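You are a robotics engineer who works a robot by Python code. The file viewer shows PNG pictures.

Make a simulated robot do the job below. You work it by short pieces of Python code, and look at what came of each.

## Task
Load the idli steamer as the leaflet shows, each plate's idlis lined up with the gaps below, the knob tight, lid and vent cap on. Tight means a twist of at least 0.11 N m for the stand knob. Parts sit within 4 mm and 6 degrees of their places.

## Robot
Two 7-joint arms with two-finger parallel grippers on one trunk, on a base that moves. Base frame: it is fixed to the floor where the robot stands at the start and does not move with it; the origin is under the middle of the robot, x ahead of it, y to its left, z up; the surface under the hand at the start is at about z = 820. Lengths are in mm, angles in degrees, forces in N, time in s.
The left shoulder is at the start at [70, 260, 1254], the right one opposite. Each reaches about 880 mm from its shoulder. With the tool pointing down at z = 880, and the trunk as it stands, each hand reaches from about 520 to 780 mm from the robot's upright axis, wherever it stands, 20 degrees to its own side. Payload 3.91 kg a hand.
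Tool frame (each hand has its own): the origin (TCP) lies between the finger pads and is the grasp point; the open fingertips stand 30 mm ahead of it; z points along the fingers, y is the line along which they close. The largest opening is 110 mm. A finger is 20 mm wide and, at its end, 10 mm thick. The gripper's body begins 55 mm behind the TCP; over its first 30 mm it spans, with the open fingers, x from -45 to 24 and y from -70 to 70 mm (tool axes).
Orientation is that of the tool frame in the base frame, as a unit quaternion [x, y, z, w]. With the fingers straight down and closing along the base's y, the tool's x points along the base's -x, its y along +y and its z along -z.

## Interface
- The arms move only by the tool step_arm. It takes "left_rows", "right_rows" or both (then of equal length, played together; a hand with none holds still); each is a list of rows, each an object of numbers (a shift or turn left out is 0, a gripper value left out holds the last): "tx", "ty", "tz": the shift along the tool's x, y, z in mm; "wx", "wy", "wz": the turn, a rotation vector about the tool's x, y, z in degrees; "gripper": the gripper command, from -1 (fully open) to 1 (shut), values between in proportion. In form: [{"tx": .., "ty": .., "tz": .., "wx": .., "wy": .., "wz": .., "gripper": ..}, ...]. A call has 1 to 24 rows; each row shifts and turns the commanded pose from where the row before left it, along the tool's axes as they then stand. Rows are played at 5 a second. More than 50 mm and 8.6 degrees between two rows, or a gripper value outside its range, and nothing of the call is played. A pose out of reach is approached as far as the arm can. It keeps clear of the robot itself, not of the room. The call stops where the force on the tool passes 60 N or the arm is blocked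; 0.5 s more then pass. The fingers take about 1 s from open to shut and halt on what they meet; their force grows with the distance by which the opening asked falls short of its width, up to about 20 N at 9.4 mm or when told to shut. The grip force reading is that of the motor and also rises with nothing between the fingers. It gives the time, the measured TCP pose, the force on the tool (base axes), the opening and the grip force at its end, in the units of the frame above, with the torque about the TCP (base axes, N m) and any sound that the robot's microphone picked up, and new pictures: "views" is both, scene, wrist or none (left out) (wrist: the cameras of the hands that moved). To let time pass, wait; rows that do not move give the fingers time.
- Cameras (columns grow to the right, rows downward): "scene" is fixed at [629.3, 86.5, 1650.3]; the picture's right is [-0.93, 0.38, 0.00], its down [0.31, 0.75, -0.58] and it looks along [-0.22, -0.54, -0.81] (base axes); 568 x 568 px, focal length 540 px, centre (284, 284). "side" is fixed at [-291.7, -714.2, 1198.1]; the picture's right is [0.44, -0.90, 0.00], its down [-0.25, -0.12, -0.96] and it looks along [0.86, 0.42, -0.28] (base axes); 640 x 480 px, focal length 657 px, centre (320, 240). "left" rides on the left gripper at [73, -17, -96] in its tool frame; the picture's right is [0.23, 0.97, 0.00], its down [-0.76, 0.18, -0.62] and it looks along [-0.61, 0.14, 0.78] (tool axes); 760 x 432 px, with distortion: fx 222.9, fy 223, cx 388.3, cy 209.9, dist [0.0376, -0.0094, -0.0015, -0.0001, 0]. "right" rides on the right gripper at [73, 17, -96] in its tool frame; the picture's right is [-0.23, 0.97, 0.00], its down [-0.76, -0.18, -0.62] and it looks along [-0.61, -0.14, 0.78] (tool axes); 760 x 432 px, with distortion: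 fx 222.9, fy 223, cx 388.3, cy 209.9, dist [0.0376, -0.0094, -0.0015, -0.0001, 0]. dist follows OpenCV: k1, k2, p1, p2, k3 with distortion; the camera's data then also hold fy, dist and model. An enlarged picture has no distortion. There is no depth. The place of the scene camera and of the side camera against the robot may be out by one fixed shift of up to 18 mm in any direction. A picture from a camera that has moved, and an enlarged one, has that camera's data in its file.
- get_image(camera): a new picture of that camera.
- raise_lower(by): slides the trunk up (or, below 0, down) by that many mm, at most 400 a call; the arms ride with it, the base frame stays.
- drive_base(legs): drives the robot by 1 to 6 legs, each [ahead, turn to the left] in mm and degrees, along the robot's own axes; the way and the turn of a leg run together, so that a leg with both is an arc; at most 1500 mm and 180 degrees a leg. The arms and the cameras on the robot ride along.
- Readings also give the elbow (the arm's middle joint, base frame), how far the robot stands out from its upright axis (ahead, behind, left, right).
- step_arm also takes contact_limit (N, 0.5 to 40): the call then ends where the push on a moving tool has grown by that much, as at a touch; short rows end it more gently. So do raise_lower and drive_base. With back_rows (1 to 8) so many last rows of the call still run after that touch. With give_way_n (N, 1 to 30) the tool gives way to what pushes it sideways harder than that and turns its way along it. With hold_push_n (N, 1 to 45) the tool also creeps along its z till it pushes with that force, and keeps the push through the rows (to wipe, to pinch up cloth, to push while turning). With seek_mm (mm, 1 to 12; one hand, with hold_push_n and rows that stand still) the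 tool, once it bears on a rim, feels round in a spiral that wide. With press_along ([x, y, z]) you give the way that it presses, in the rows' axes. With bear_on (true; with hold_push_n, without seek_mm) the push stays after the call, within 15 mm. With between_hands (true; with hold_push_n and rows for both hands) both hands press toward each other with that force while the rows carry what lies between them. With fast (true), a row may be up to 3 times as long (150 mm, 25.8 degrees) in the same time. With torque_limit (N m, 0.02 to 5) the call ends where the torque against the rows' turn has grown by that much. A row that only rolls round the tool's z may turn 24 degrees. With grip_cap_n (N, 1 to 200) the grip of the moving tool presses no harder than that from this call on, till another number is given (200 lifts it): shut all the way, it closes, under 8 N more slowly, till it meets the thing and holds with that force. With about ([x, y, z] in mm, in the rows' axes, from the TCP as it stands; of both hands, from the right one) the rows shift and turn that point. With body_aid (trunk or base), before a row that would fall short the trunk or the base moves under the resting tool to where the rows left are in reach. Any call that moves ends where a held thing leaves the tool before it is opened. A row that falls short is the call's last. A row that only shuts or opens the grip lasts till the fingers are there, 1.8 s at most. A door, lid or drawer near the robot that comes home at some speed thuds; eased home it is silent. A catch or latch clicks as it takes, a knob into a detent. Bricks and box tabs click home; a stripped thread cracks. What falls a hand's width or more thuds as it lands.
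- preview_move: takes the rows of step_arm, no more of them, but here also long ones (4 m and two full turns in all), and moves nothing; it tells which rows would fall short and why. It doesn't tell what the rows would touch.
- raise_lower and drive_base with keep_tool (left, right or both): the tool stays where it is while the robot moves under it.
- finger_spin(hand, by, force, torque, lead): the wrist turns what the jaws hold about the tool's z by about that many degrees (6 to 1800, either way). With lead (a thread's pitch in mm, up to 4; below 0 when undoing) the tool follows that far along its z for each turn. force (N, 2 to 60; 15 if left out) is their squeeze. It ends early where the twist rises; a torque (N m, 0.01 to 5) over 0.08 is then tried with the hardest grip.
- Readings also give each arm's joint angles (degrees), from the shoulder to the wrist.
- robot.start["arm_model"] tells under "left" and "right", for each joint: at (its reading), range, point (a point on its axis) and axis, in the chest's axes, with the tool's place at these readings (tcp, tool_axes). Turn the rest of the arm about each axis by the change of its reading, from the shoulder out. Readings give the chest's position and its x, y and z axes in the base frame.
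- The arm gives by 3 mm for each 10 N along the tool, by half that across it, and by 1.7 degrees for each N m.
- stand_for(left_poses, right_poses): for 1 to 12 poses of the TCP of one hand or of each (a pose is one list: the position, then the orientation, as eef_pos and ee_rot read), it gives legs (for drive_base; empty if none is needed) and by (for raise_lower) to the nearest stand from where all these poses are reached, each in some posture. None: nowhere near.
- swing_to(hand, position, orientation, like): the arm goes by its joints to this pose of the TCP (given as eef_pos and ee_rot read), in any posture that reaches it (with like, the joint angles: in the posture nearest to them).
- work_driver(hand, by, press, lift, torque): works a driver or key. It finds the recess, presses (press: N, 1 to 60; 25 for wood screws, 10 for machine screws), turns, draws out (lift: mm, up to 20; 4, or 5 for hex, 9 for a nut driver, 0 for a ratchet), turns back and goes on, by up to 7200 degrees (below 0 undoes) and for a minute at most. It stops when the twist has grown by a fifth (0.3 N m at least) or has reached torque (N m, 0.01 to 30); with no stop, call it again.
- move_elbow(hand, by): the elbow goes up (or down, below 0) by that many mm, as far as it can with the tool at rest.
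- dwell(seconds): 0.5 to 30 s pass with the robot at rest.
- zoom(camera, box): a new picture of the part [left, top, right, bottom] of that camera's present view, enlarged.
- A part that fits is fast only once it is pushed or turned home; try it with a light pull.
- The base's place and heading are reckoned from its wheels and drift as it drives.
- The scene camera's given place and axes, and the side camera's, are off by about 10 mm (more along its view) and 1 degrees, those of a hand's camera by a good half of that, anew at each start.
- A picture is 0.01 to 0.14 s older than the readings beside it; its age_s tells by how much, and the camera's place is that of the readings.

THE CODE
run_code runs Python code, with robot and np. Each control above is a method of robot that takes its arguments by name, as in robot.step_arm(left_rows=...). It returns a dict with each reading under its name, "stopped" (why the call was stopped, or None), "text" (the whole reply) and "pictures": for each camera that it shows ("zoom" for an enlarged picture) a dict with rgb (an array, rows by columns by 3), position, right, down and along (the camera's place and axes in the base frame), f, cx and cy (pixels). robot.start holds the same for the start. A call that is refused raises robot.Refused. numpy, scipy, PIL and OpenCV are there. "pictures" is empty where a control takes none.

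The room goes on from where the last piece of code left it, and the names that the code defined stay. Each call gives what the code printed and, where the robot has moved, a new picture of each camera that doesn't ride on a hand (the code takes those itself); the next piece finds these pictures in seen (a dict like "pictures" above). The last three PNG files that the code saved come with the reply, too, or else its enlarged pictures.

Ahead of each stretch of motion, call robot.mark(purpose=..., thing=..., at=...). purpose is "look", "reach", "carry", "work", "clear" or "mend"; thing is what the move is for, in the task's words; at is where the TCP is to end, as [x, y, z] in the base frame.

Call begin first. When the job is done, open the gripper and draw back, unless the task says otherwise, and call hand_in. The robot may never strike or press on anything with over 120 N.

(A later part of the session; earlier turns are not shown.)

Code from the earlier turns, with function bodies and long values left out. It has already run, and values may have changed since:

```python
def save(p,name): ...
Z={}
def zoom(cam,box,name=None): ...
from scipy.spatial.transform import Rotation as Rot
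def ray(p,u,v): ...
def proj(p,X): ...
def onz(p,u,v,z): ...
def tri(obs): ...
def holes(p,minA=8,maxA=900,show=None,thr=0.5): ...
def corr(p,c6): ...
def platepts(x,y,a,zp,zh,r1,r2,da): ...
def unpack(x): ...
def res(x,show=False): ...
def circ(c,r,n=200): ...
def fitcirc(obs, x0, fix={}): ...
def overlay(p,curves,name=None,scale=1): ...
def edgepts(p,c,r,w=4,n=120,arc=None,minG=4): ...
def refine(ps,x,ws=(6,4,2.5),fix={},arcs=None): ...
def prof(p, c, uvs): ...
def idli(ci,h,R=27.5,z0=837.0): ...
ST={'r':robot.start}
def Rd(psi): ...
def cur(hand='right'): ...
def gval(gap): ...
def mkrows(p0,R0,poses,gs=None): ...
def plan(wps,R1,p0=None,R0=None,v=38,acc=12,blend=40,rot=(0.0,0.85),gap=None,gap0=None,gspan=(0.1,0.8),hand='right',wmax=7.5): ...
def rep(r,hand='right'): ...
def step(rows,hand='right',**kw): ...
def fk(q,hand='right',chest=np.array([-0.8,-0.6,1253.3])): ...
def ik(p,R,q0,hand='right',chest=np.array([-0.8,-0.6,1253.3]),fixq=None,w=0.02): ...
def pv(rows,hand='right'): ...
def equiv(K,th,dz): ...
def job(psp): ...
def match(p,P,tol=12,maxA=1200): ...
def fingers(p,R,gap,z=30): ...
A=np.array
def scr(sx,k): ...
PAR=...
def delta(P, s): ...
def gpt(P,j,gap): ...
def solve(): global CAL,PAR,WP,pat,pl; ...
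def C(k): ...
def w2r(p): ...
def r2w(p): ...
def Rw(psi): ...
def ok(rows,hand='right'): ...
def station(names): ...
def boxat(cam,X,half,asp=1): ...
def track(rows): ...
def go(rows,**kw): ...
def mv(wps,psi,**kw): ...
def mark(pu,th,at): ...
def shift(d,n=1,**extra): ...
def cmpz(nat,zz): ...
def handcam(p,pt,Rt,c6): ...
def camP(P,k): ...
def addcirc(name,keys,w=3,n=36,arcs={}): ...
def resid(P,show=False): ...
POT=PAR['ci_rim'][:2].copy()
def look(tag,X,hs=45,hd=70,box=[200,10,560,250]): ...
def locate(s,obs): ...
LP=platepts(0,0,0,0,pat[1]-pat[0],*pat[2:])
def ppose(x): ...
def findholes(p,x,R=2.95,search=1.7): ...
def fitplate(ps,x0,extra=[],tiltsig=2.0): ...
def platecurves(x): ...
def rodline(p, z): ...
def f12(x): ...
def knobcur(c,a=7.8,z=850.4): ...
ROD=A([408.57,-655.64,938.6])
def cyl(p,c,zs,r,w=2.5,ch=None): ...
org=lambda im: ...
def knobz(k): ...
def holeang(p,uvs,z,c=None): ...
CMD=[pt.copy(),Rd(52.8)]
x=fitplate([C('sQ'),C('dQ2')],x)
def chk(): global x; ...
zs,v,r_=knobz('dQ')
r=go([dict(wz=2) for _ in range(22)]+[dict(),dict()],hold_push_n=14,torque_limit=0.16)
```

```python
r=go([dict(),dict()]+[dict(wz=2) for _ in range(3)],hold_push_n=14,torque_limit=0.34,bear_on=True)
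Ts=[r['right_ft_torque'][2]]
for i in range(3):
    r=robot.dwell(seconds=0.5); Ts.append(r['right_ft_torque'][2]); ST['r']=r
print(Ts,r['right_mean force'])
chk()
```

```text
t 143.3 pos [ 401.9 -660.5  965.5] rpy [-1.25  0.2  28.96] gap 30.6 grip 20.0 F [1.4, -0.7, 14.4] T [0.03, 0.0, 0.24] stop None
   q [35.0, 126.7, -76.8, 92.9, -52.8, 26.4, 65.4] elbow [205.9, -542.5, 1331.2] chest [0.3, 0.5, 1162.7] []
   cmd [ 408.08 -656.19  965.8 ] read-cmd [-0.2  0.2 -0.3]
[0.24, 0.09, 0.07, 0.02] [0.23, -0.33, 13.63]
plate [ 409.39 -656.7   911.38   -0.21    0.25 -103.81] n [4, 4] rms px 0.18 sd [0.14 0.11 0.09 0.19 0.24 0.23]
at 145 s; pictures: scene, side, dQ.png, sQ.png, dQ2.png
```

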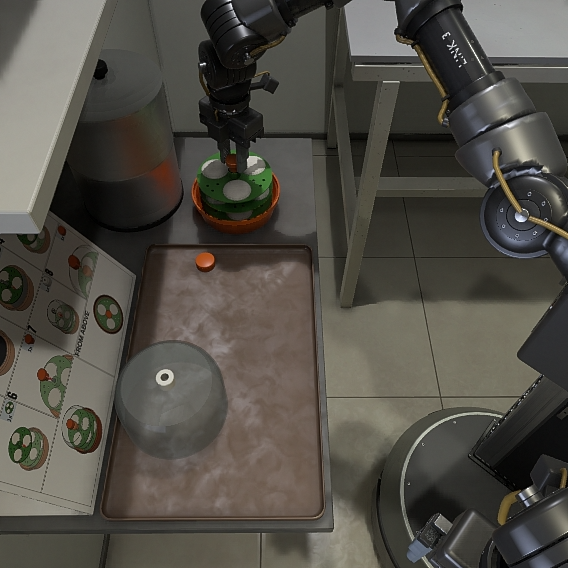

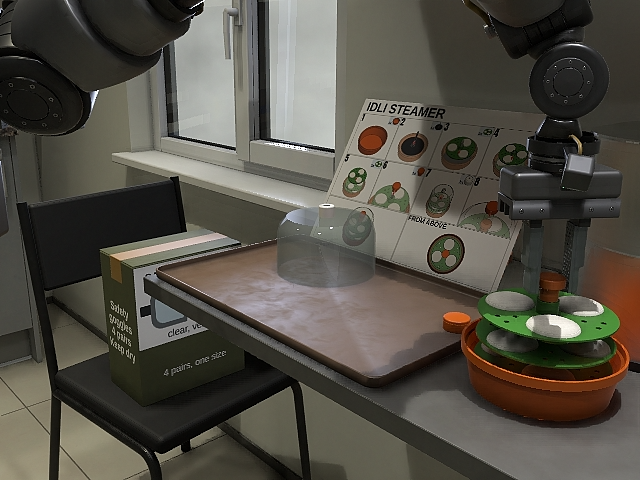

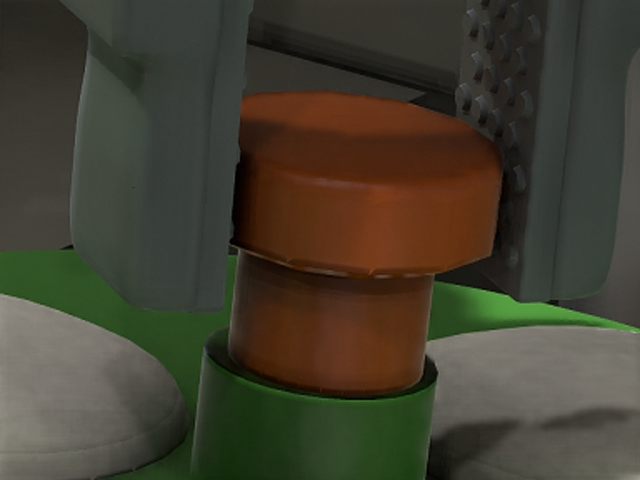

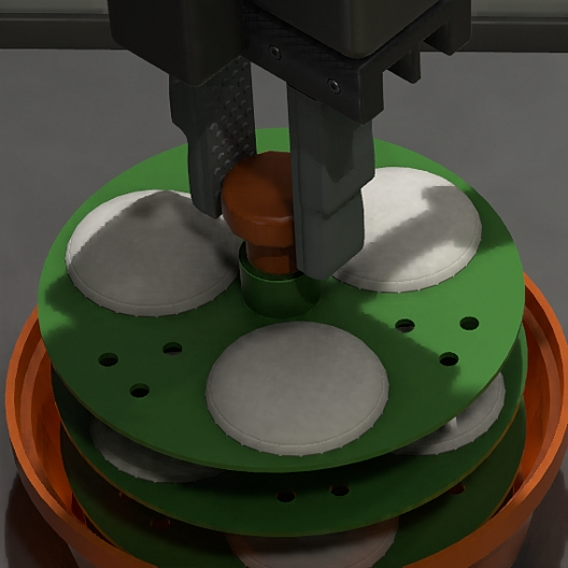

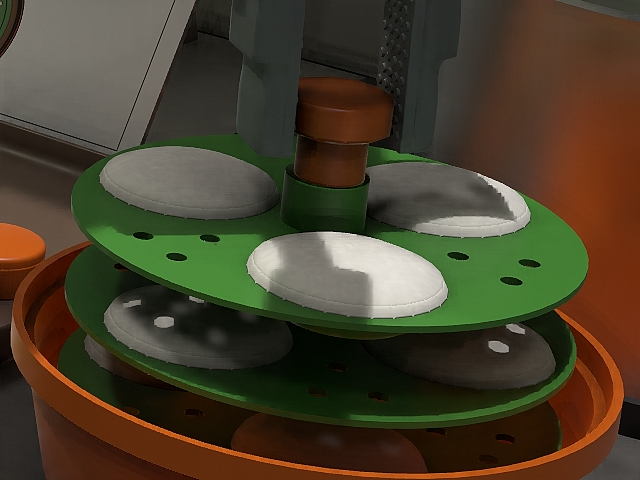

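```python
print([k for k in r if not k.startswith(('left','right'))])
mark('clear','knob',CMD[0]+[0,0,40])
r=go([dict(tz=-4.0,gripper=gval(42))])
CMD=[r2w(cur()[0]),Rot.from_euler('z',PAR['B'][2],degrees=True)*cur()[1]]
V=PAR['pt_vent'].copy()
tgt=A([V[0],V[1],972.0])
mark('reach','lid',[V[0],V[1],952])
rows=mv([CMD[0]+[0,0,38],[V[0],V[1],1005],tgt],50,v=42,blend=26,gap=38,gspan=(0.3,0.7),rot=(0.15,0.8)); print(len(rows))
r=go(rows)
s=look('S',[V[0],V[1],965],hs=80,hd=66)
zoom('scene',boxat('scene',[*POT,915],44),'sQ'); zoom('side',boxat('side',[*POT,905],88),'dQ2')
x=fitplate([C('sQ'),C('dQ2')],x)
print(refine([C('sQ'),C('dQ2')],PAR['ci_rim'],ws=(3,2)))
save(Z['rS'],'a.png');save(Z['dS'],'b.png');save(Z['sS'],'c.png')
```

```text
['stopped', 'text', 'clock', 'trunk travel left (down, up)', 'robot x, y, heading', 'stands out', 'chest position', 'chest axes', 'pictures']
t 146.0 pos [ 404.3 -660.3  961.9] rpy [-0.58  0.5  28.6 ] gap 42.3 grip 0.0 F [-0.9, 0.0, 0.6] T [0.01, 0.04, -0.02] stop None
   q [34.7, 126.4, -76.5, 92.7, -53.2, 26.7, 65.7] elbow [212.4, -544.2, 1330.9] chest [1.4, -0.6, 1162.7] []
   cmd [ 408.08 -656.13  969.8 ] read-cmd [ 2.2   0.36 -7.9 ]
15
t 149.5 pos [ 643.3 -285.7  973.4] rpy [-0.15 -0.06 49.29] gap 38.4 grip 0.0 F [-0.3, 0.6, -0.4] T [-0.01, 0.02, 0.02] stop None
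   q [-36.7, 130.1, 12.7, 101.0, -53.5, 24.6, 102.5] elbow [447.9, -397.3, 1345.2] chest [-0.2, 0.8, 1163.2] []
   cmd [ 647.4  -280.37  972.  ] read-cmd [-1.07  1.07  1.4 ]
plate [ 409.47 -656.61  911.57   -0.05    0.08 -103.68] n [3, 7] rms px 0.1 sd [0.1  0.06 0.08 0.09 0.12 0.1 ]
(array([ 409.4 , -656.2 ,  873.78,   87.17]), 106, 0.06563156966673489)
at 150 s; pictures: scene, side, a.png, b.png, c.png
```

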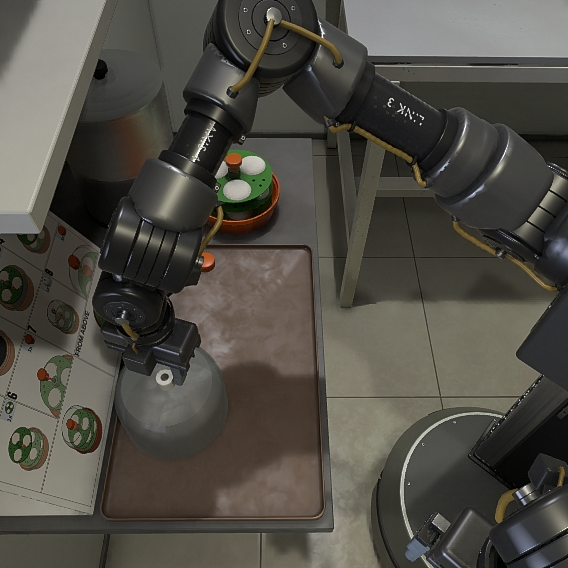

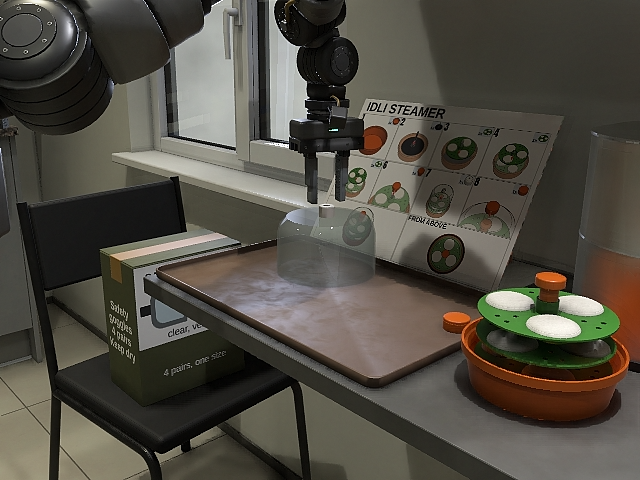

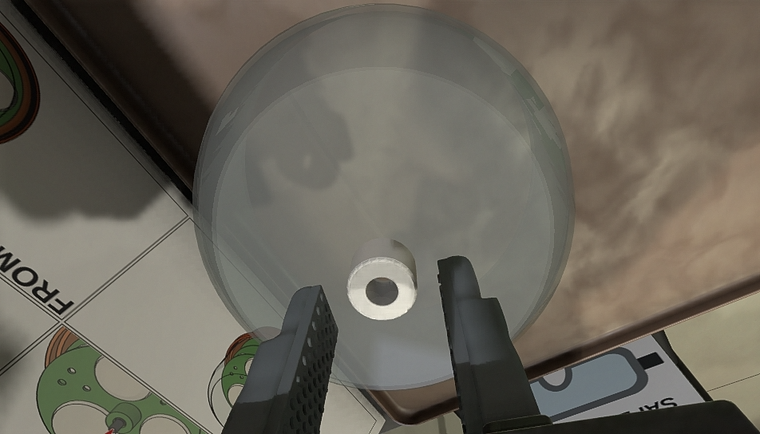

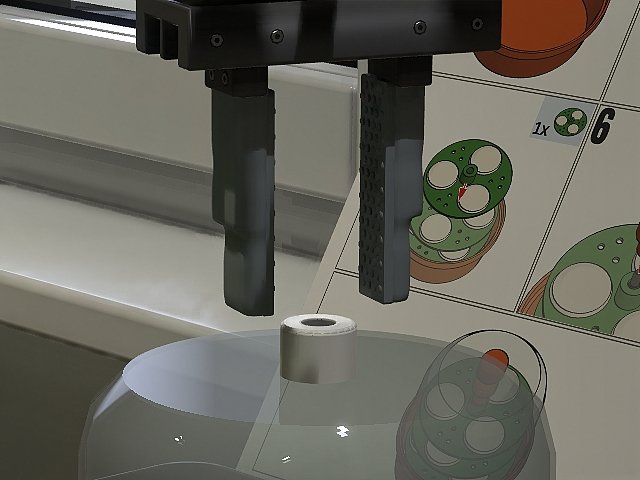

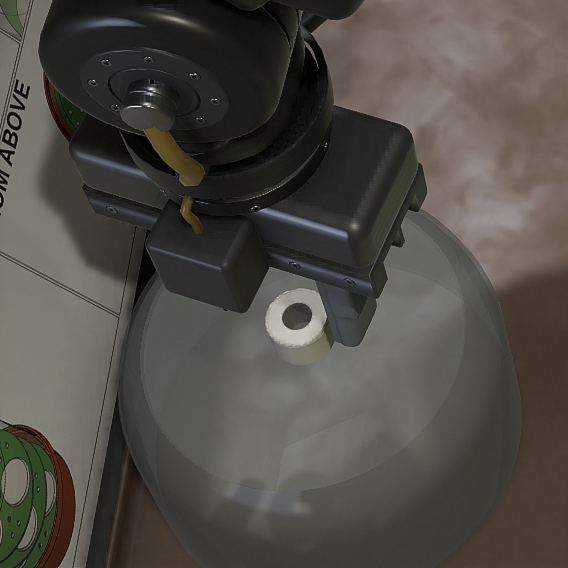

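```python
ob2=[('dS',scr(1,2),A([217,40]),.8),('dS',scr(1,1),A([277.5,36.5]),.8),('dS',scr(1,-1),A([420,28]),.8),('dS',scr(1,-2),A([476.5,24.5]),.8),
('sS',scr(-1,1),A([295,265]),1.),('sS',scr(-1,2),A([349.5,281.5]),1.),('sS',scr(-1,-2),A([112,209.5]),1.),('rS',('pt','vent'),A([381.7,291.3]),1)]
pt,Rt=locate(s,ob2); hv=Rt.inv().apply(V-pt); print('vent in tool',hv)
XF=x.copy()
for nm,z,a in [('p2',883.7,XF[5]+60),('p1',855.8,XF[5])]:
    for k in ['dQ2','sQ']:
        p=C(k); H=holes(p,minA=15,thr=0.62)
        print(nm,k,[(rr,round(((an-a+60)%120)-60,1)) for rr,an in holeang(p,[(u+.5,v+.5) for u,v,_ in H],z,XF[:2]) if abs(rr-40)<2.5 or abs(rr-58)<2.5])
cv=[ppose([*XF[:2],z,0,0,a])(np.vstack([circ(l,2.95,24) for l in LP[1:]])) for z,a in [(911.6,XF[5]),(883.7,XF[5]+60),(855.8,XF[5])]]
overlay(C('dQ2'),cv,'a.png',2);
```

```text
tool [ 644.95 -280.52  972.85] [-0.15 -0.1  49.77] max res 1.1 n 8 tool-cmd [-2.45 -0.15  0.85]
vent in tool [-1.63 -1.68 36.21]
p2 dQ2 [(58.1, np.float64(-27.4))]
p2 sQ [(57.5, np.float64(-22.7)), (38.3, np.float64(-16.3))]
p1 dQ2 []
p1 sQ [(56.0, np.float64(52.2))]
at 150 s; pictures: a.png
```

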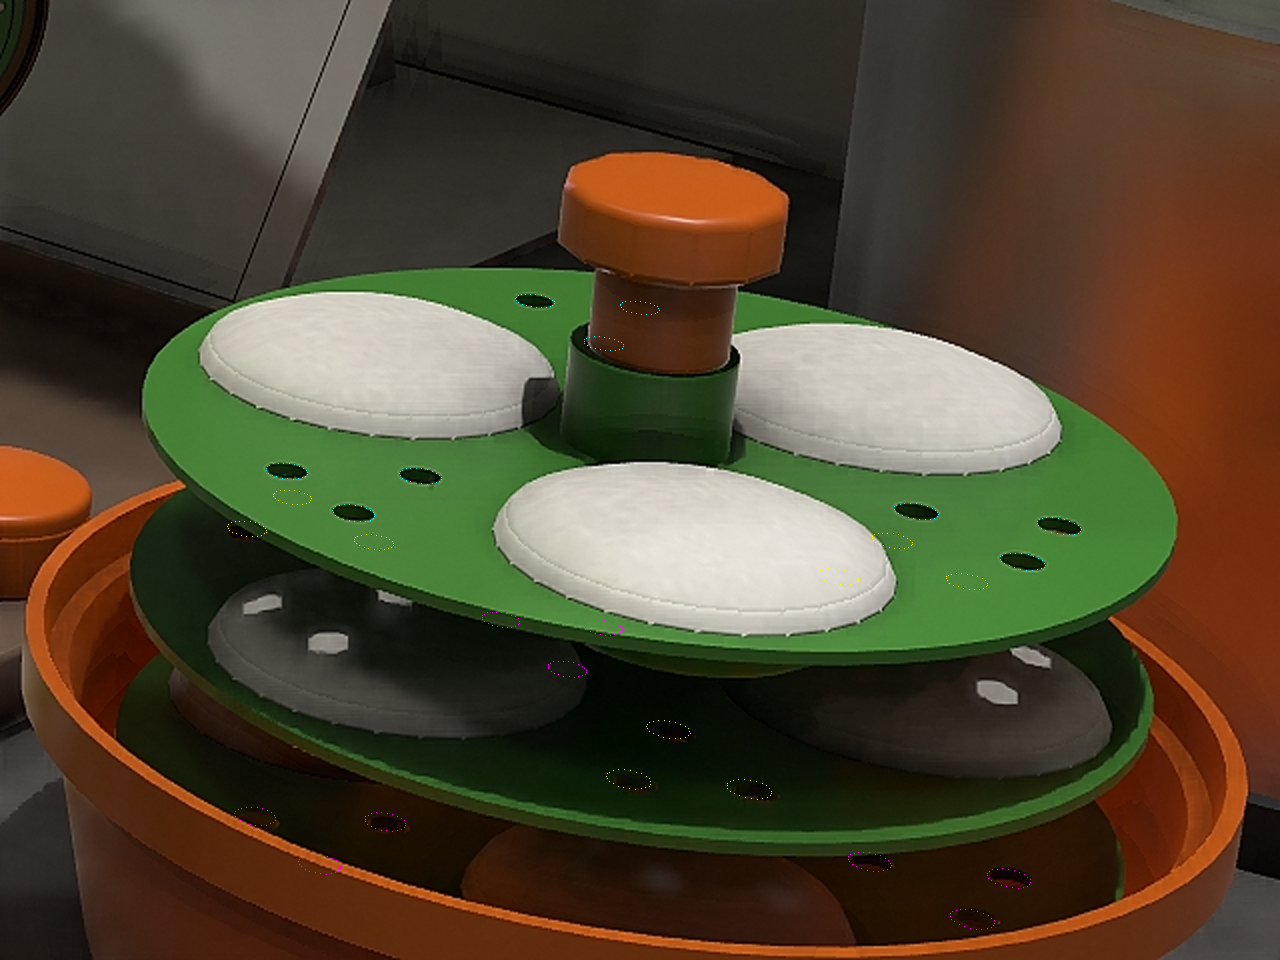

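```python
tz=hv[2]-14.7
CMD=[pt.copy(),Rot.from_euler('xyz',[-0.1,-0.08,49.8],degrees=True)*Rd(0)]
rows=[dict(tx=hv[0]*.8,ty=hv[1]*.8,tz=tz*.45,gripper=gval(33)),dict(tx=hv[0]*.2,ty=hv[1]*.2,tz=tz*.43),dict(tz=tz*.12),dict(gripper=1)]
r=go(rows)
assert 22<r['right_finger_gap']<28
POT=A([409.35,-656.2]); here=CMD[0].copy(); print(here)
mark('carry','lid',[*POT,992])
T=POT-[1.0,0]
rows=mv([here+[0,0,48],[482,-470,1096],[*T,1096],[*T,1007]],50,v=36,acc=8,blend=28); print(len(rows))
r=go(rows)
s=look('T',[*POT,925],hs=64,hd=110)
```

```text
t 151.3 pos [ 645.9 -288.3  952.8] rpy [-0.15 -0.06 49.29] gap 25.1 grip 20.2 F [-0.7, 0.1, 0.4] T [0.03, -0.01, 0.01] stop None
   q [-39.5, 129.4, 12.9, 100.4, -51.8, 22.9, 102.4] elbow [455.6, -395.2, 1333.9] chest [-0.3, 0.5, 1163.2] []
   cmd [ 647.34 -280.36  951.35] read-cmd [ 1.62 -1.52  1.45]
[ 647.34 -280.36  951.35]
21
t 155.9 pos [ 404.4 -663.6 1008.8] rpy [-0.15 -0.06 49.29] gap 25.1 grip 19.5 F [0.7, 0.0, -0.7] T [0.0, 0.02, 0.02] stop None
   q [36.9, 128.3, -70.1, 89.6, -63.4, 29.8, 39.9] elbow [198.6, -543.8, 1340.1] chest [0.2, -0.3, 1163.1] []
   cmd [ 408.35 -656.2  1007.  ] read-cmd [ 2.05 -2.87  1.8 ]
at 156 s; pictures: scene, side, rT.png, dT.png, sT.png
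```

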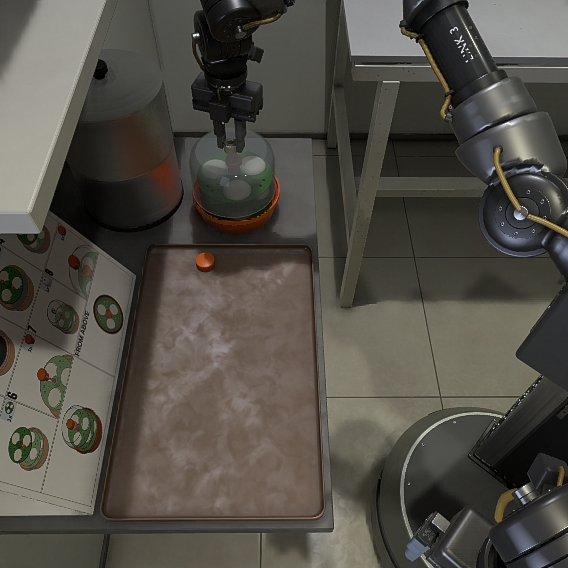

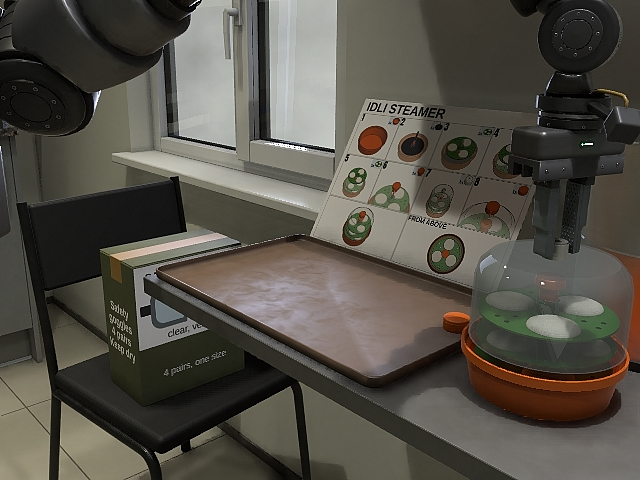

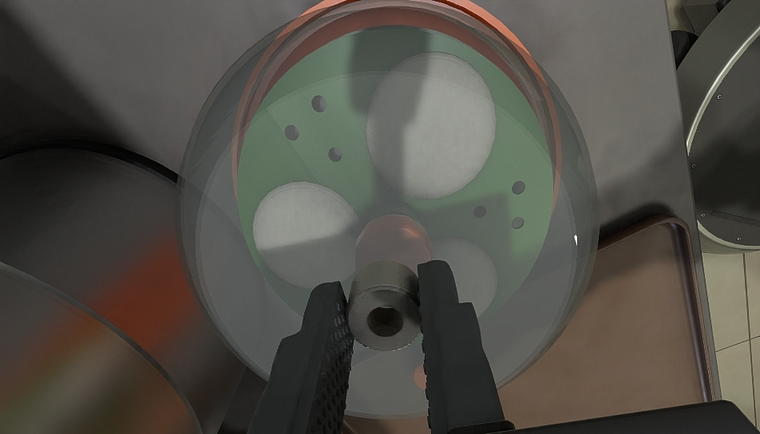

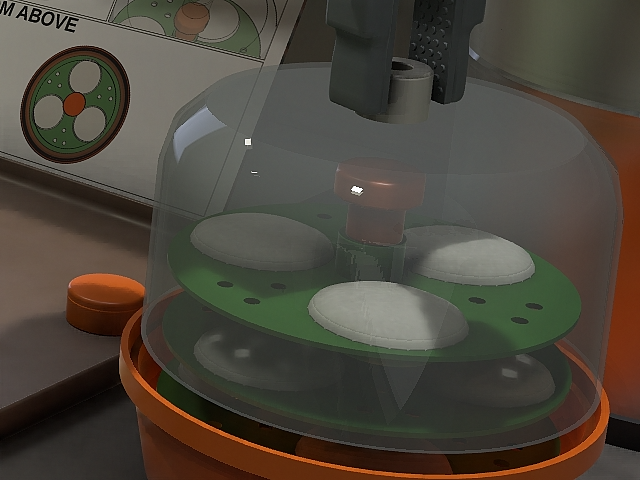

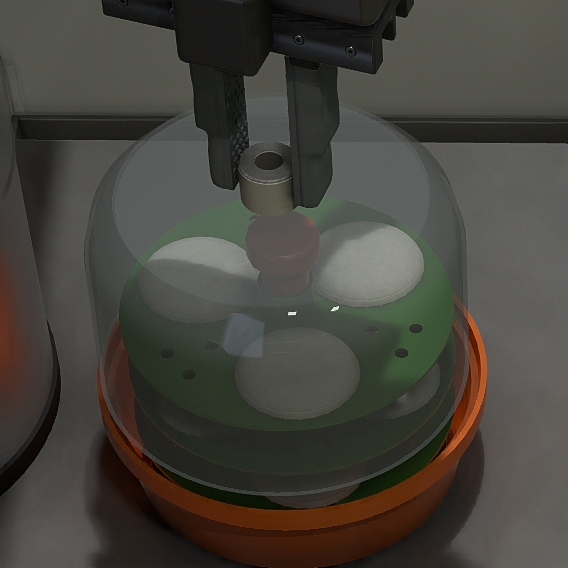

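```python
zoom('scene',boxat('scene',[*POT,880],48),'sT2'); zoom('side',boxat('side',[*POT,880],90),'dT2')
pts_s=[(150,467),(200,484),(287,495.5),(350,487),(410,461),(445,425),(105,400),(122,438)]
pts_d=[(141.5,335),(160,366),(200,392),(300,430),(400,450),(470,453),(540,443),(585,420),(600,395)]
f0=fitcirc([(C('sT'),pts_s),(C('dT'),pts_d)],[411,-659,881,82.6]); print(f0)
lid=refine([C('sT2'),C('dT2')],f0[0],ws=(3,2),arcs=[(-5,150),(105,265)]); print(lid)
vt=refine([C('sT'),C('dT')],[*lid[0][:2],lid[0][2]+112,6],fix={3:6},ws=(6,4,2)); print(vt)
print(cyl(C('dT'),POT,[895,905,915,925],82,w=7)[1].T,cyl(C('sT'),POT,[905,915,925],82,w=7)[1].T)
cv=[circ(lid[0],lid[0][3],400),circ(PAR['ci_rim'],84.4,400)]
overlay(C('sT2'),cv,'a.png',2);overlay(C('dT2'),cv,'b.png',2);
```

```text
(array([ 413.06, -657.61,  880.04,   82.61]), array([ 2.2, -1. , -0.9,  0.3,  1.4,  0.1, -1.6,  0.5, -0.1,  0.4, -1.1, -1.8,  0.3,  1.2,  1. , -0.1, -0.7]))
(array([ 411.88, -657.85,  879.63,   82.18]), 237, 0.07042484291633855)
(array([ 412.01, -657.17,  991.23,    6.  ]), 177, 0.2942935938914255)
[[  0.02  -1.88  -1.78  -1.82]
 [167.72 163.76 163.4  162.76]] [[  1.98   2.9    2.92]
 [161.64 163.32 162.56]]
at 156 s; pictures: dT2.png, a.png, b.png
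```

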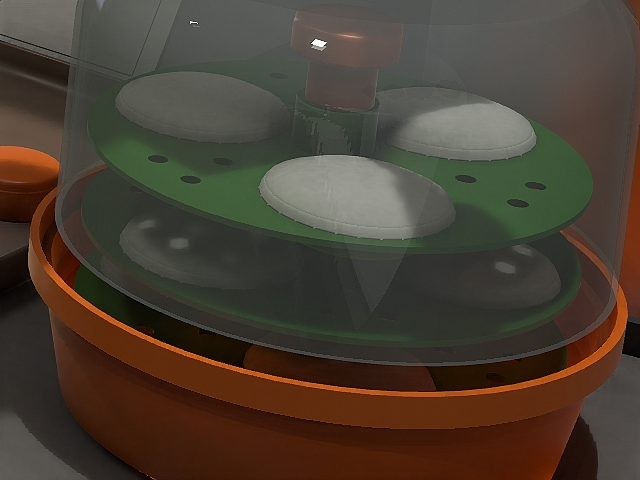

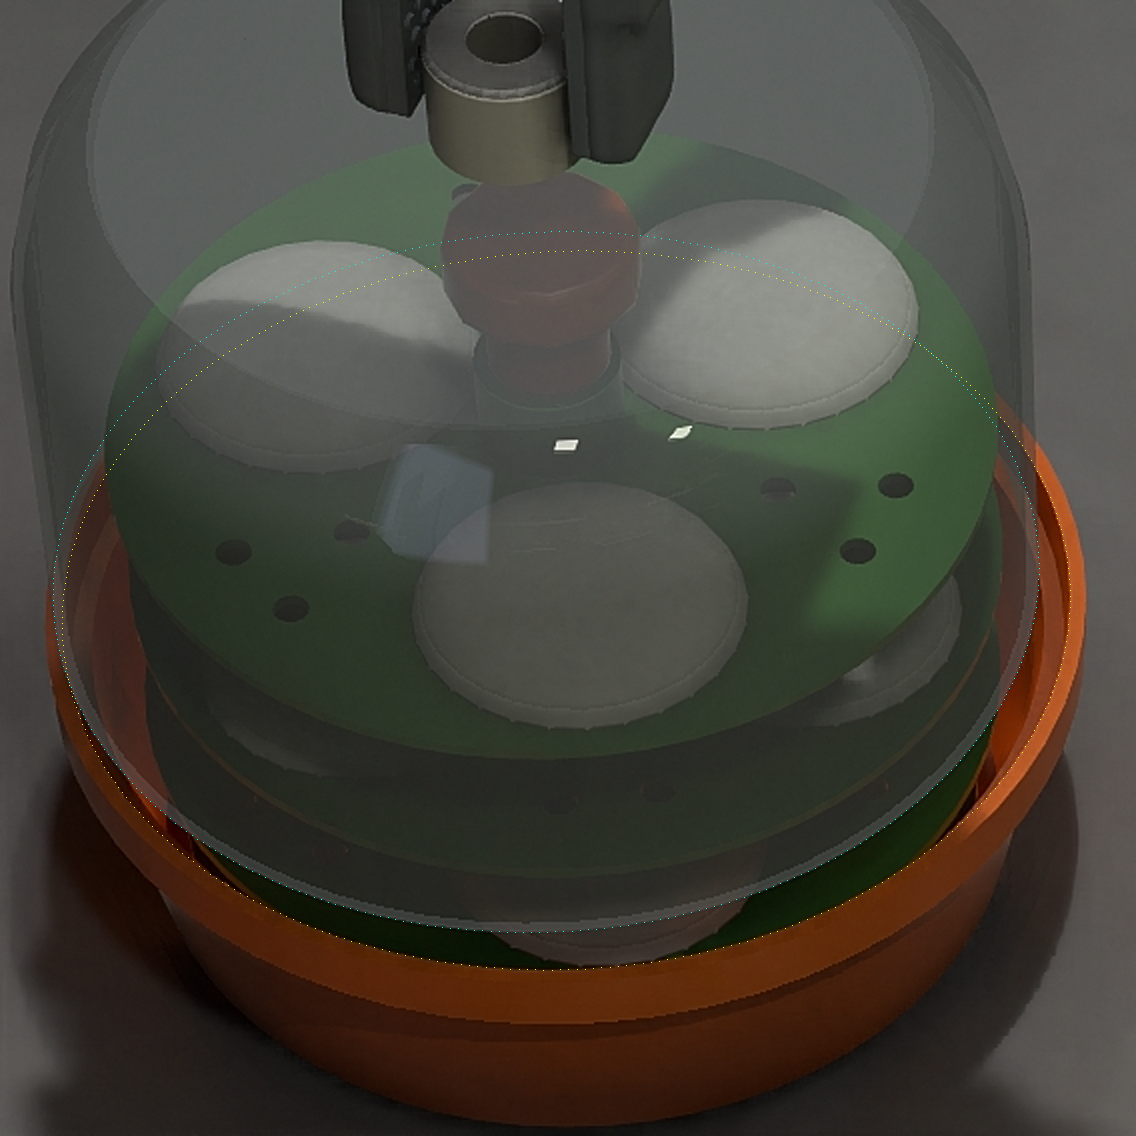

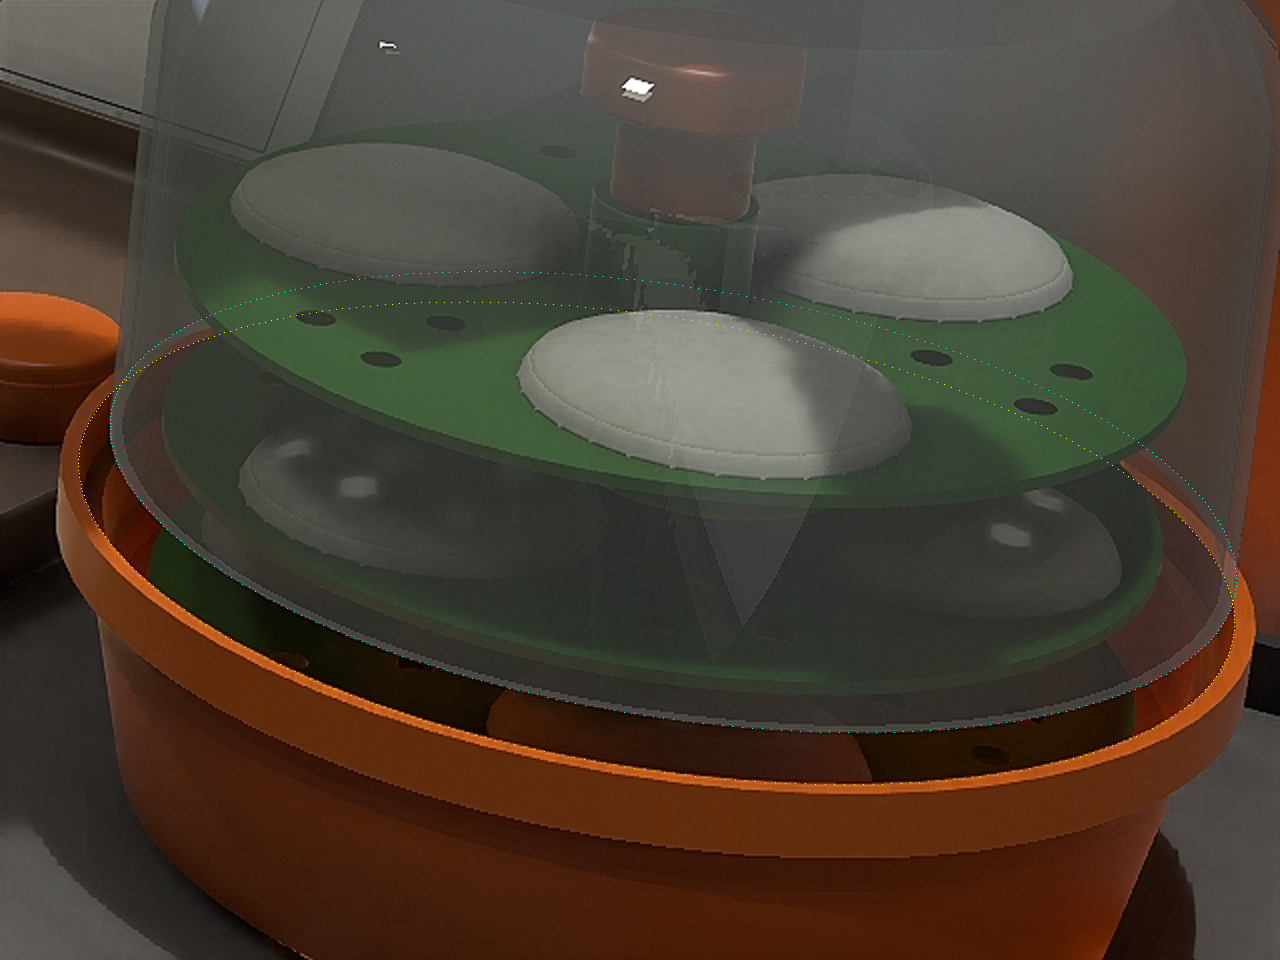

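```python
rows=shift([-2.5,1.65,-2])+shift([0,0,-2.5])+shift([0,0,-12.5],5)
r=go(rows,contact_limit=6)
zoom('scene',boxat('scene',[*POT,925],64),'sU'); zoom('side',boxat('side',[*POT,920],110),'dU')
vt=refine([C('sU'),C('dU')],[*POT,977.6,6],fix={3:6},ws=(6,4,2)); print(vt)
print(cyl(C('dU'),POT,[895,905,915,925],81.5,w=4)[1].T,cyl(C('sU'),POT,[905,915,925],81.5,w=4)[1].T)
print(refine([C('sU'),C('dU')],PAR['ci_rim'],ws=(2,1.5),arcs=[(-5,150),(105,265)]))
```

```text
t 158.1 pos [ 402.8 -661.1  994.4] rpy [-0.15 -0.06 49.29] gap 25.1 grip 20.4 F [-0.5, -0.1, 0.7] T [0.05, -0.01, 0.02] stop stopped in row 7 (right hand): the force on the tool changed by as much as was asked; the commanded pose now lies on the row's line, as far along as the tool got
   q [38.4, 127.7, -72.0, 90.8, -62.4, 28.2, 40.7] elbow [193.2, -544.3, 1332.2] chest [0.1, -0.1, 1163.1] []
   cmd [ 408.78 -656.58  994.4 ] read-cmd [0. 0. 0.]
(array([ 409.88, -655.54,  978.41,    6.  ]), 189, 0.29329493656687333)
[[  0.82   0.1    0.16   0.12]
 [165.28 163.6  163.32 162.68]] [[  0.4   -0.58   0.34]
 [163.08 160.88 162.64]]
(array([ 409.33, -656.22,  873.83,   87.17]), 174, 0.028150957769561558)
at 158 s; pictures: scene, side, sU.png, dU.png
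```

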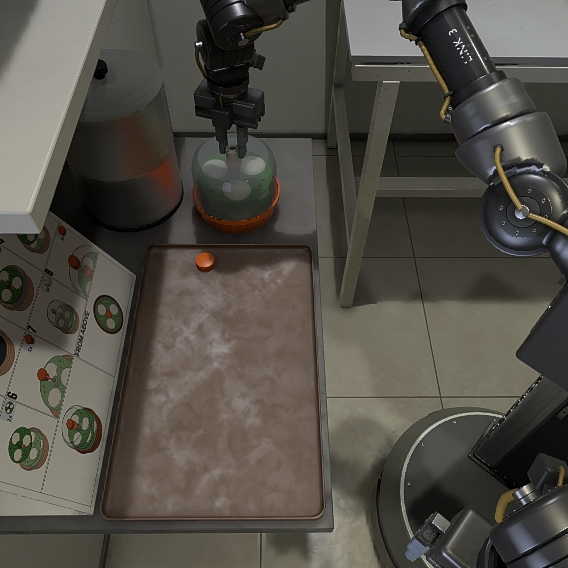

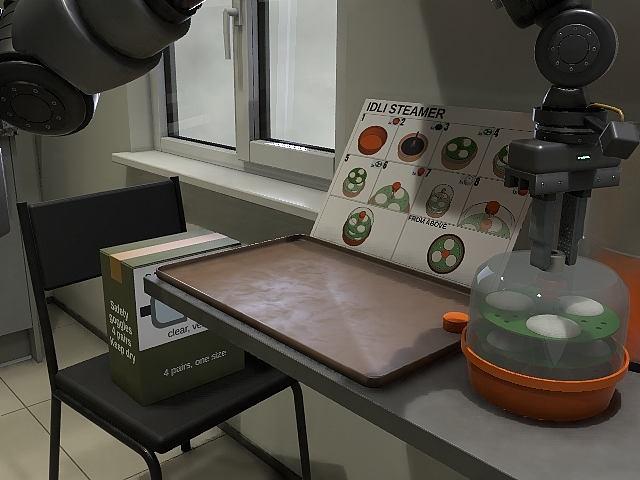

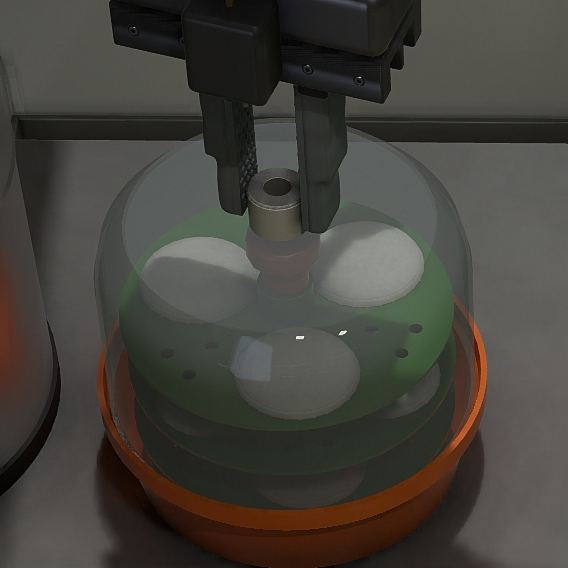

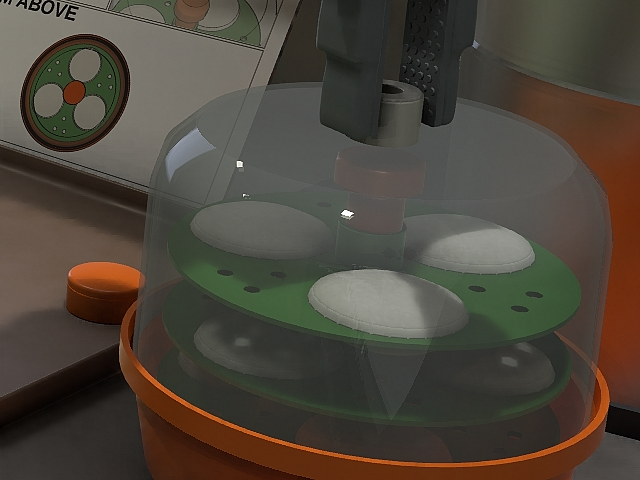

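```python
ob2=[('sU',scr(-1,1),A([308,69.5]),1.),('sU',scr(-1,2),A([360,81]),1.),('sU',scr(-1,-2),A([134,31]),1.)]
zoom('side',[500,80,640,185],'dU2'); zoom('scene',[215,30,285,100],'sU2')
s=station(['sU','dU2'])
CP=PAR['pt_cap'].copy(); nrm=A([-0.377,-0.926])
for v,z in [(122,837),(122,835),(135,834),(160,827),(178,824.6)]:
    X=onz(C('s4'),395,v,z); print(v,z,(X[:2]-CP[:2])@nrm)
print(refine([C('s4'),C('d8')],[*CP[:2],824.7,17.8],ws=(6,4),arcs=[(10,150),(120,215)]))
zoom('side',[345,350,405,395],'dTray')
```

```text
122 837 41.573716050142245
122 835 43.225449052194875
135 834 40.344476446884805
160 827 38.946132582523695
178 824.6 35.76973489425819
(array([ 516.14, -535.44,  824.82,   17.74]), 232, 0.03739696122508995)
at 158 s; pictures: dU2.png, sU2.png, dTray.png
```

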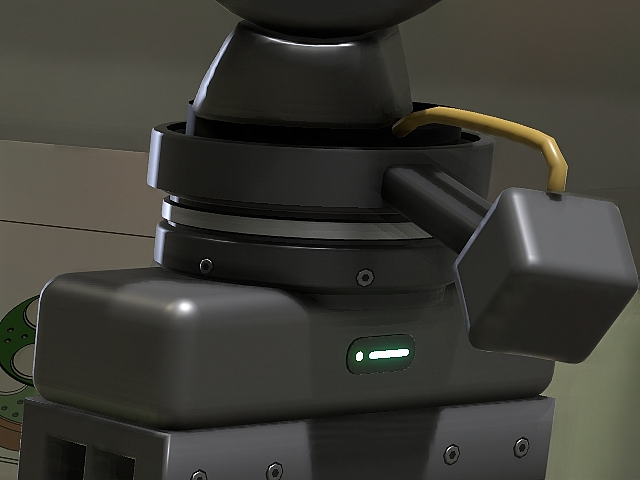

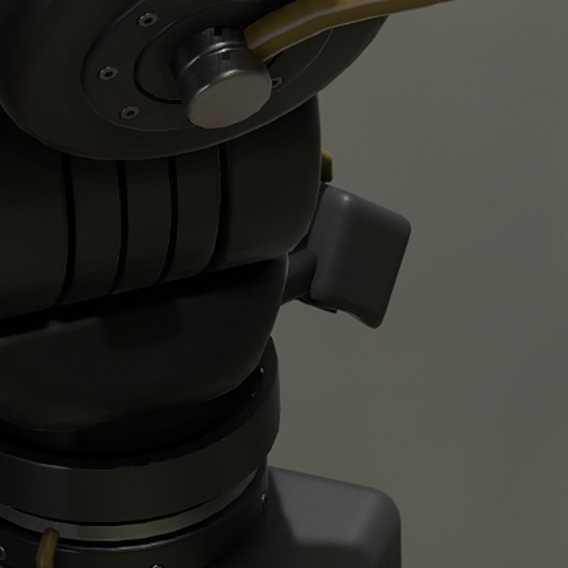

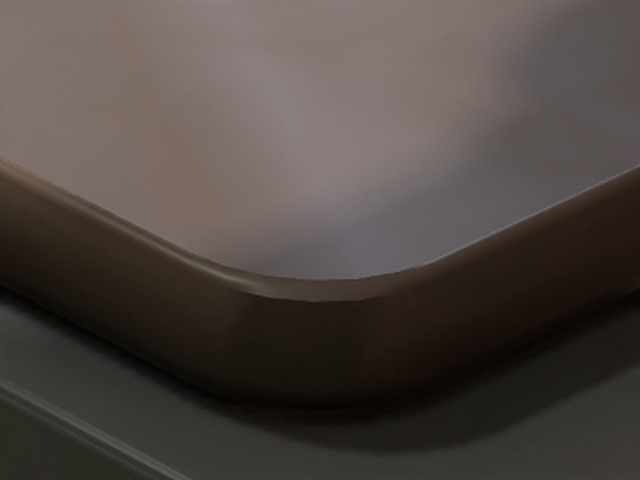

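```python
ob2+=[('dU2',scr(1,1),A([275,472]),1.2),('dU2',scr(1,-1),A([452,454.5]),1),('dU2',scr(1,-2),A([522,447]),1)]
pt,Rt=locate(s,ob2)
CMD=[pt-[1.5,0,0],Rot.from_euler('xyz',[-0.1,-0.08,49.8],degrees=True)*Rd(0)]
CP=A([516.14,-535.44,840.45])
mark('clear','lid',CMD[0]+[0,0,30])
r=go([dict(tz=-1.0,gripper=gval(38))])
tgt=A([CP[0],CP[1],877.0])
mark('reach','vent cap',[CP[0],CP[1],859])
rows=mv([CMD[0]+[0,0,34],[CP[0],CP[1],1015],tgt],0,v=36,blend=30,gap=45,gspan=(0.2,0.6),rot=(0.08,0.6),wmax=8); print(len(rows))
r=go(rows)
s=look('V',[CP[0],CP[1],895],hs=58,hd=80)
```

```text
tool [ 408.1  -657.19  995.14] [-0.17 -0.04 49.76] max res 0.7 n 6 tool-cmd [-0.69 -0.61  0.74]
t 158.9 pos [ 402.1 -660.7  994.9] rpy [-0.2  -0.16 49.8 ] gap 38.2 grip 0.2 F [-0.6, 0.4, 0.2] T [0.01, -0.01, 0.0] stop None
   q [38.3, 127.9, -71.8, 90.9, -62.4, 28.3, 40.3] elbow [193.8, -545.4, 1330.9] chest [0.1, -0.3, 1163.1] []
   cmd [ 406.59 -657.19  996.14] read-cmd [ 1.49  1.   -1.24]
15
t 162.5 pos [ 513.  -539.6  876.8] rpy [-0.23  0.23  0.11] gap 44.4 grip 0.1 F [0.3, 0.3, -0.7] T [0.0, -0.01, 0.0] stop None
   q [26.1, 108.2, -56.8, 97.8, -59.1, 12.3, 113.3] elbow [303.4, -550.9, 1256.1] chest [-0.3, -0.6, 1162.3] []
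   cmd [ 516.14 -535.44  877.  ] read-cmd [ 1.89  1.22 -0.2 ]
at 162 s; pictures: scene, side, rV.png, dV.png, sV.png
```

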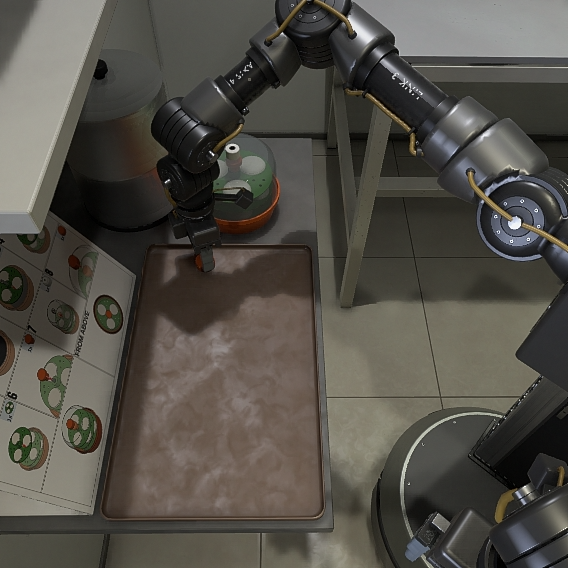

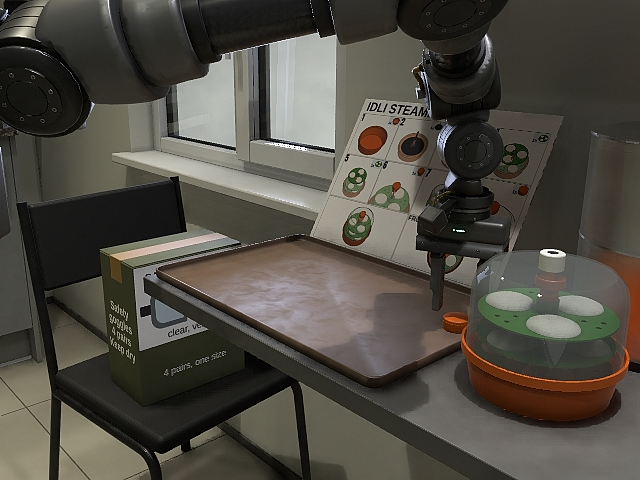

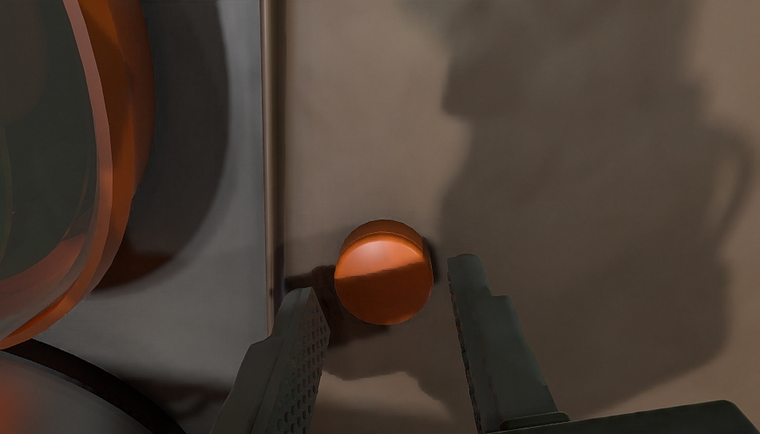

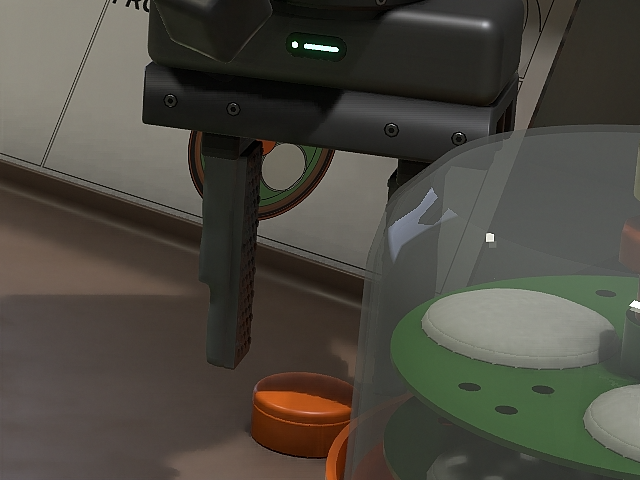

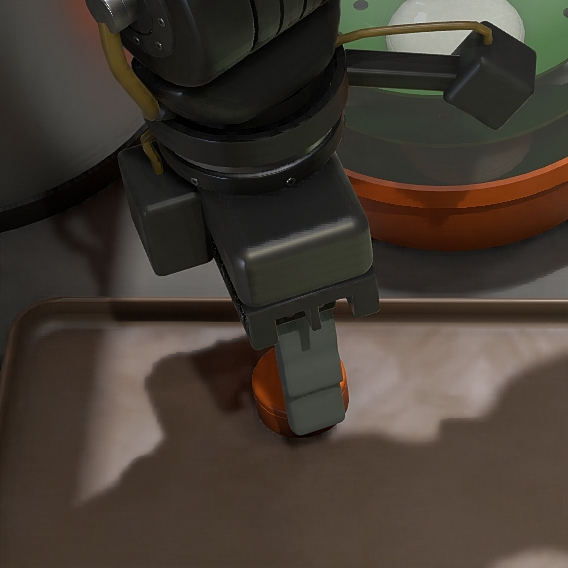

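```python
ob2=[('dV',scr(1,2),A([171,100.5]),.8),('dV',scr(1,1),A([234,109]),.8),('dV',scr(1,-1),A([391.5,130]),.8),('dV',scr(1,-2),A([459,138.5]),.8),('rV',('fix',CP),A([383.5,283]),3)]
pt,Rt=locate(s,ob2)
cc=refine([C('rV')],[*CP[:2],838.6,17.8],fix={2:838.6,3:17.8},ws=(5,3),arcs=[(-110,110)]); print(cc)
hc=Rt.inv().apply([*cc[0][:2],840.45]-pt); print('cap in tool',hc,Rt.inv().apply(CP-pt))
zoom('scene',boxat('scene',[*POT,970],16),'sW'); zoom('side',boxat('side',[*POT,970],28),'dW')
vt=refine([C('sW'),C('dW')],[*POT,978,6],ws=(10,6,3)); print('vent',vt)
overlay(C('rV'),[circ([*cc[0][:2],838.6],17.8),circ([*cc[0][:2],824.7],17.8)]+fingers(pt,Rt,44.4),'a.png',2);
```

```text
tool [ 518.25 -535.17  877.05] [-0.22  0.24  0.56] max res 0.7 n 5 tool-cmd [2.11 0.27 0.05]
(array([ 517.8 , -535.91,  838.6 ,   17.8 ]), 117, 0.11477602726796832)
cap in tool [ 0.31 -0.59 36.6 ] [ 1.96 -0.11 36.61]
vent (array([ 410.05, -656.13,  978.51,    5.94]), 240, 0.0347956162501859)
at 162 s; pictures: sW.png, dW.png, a.png
```

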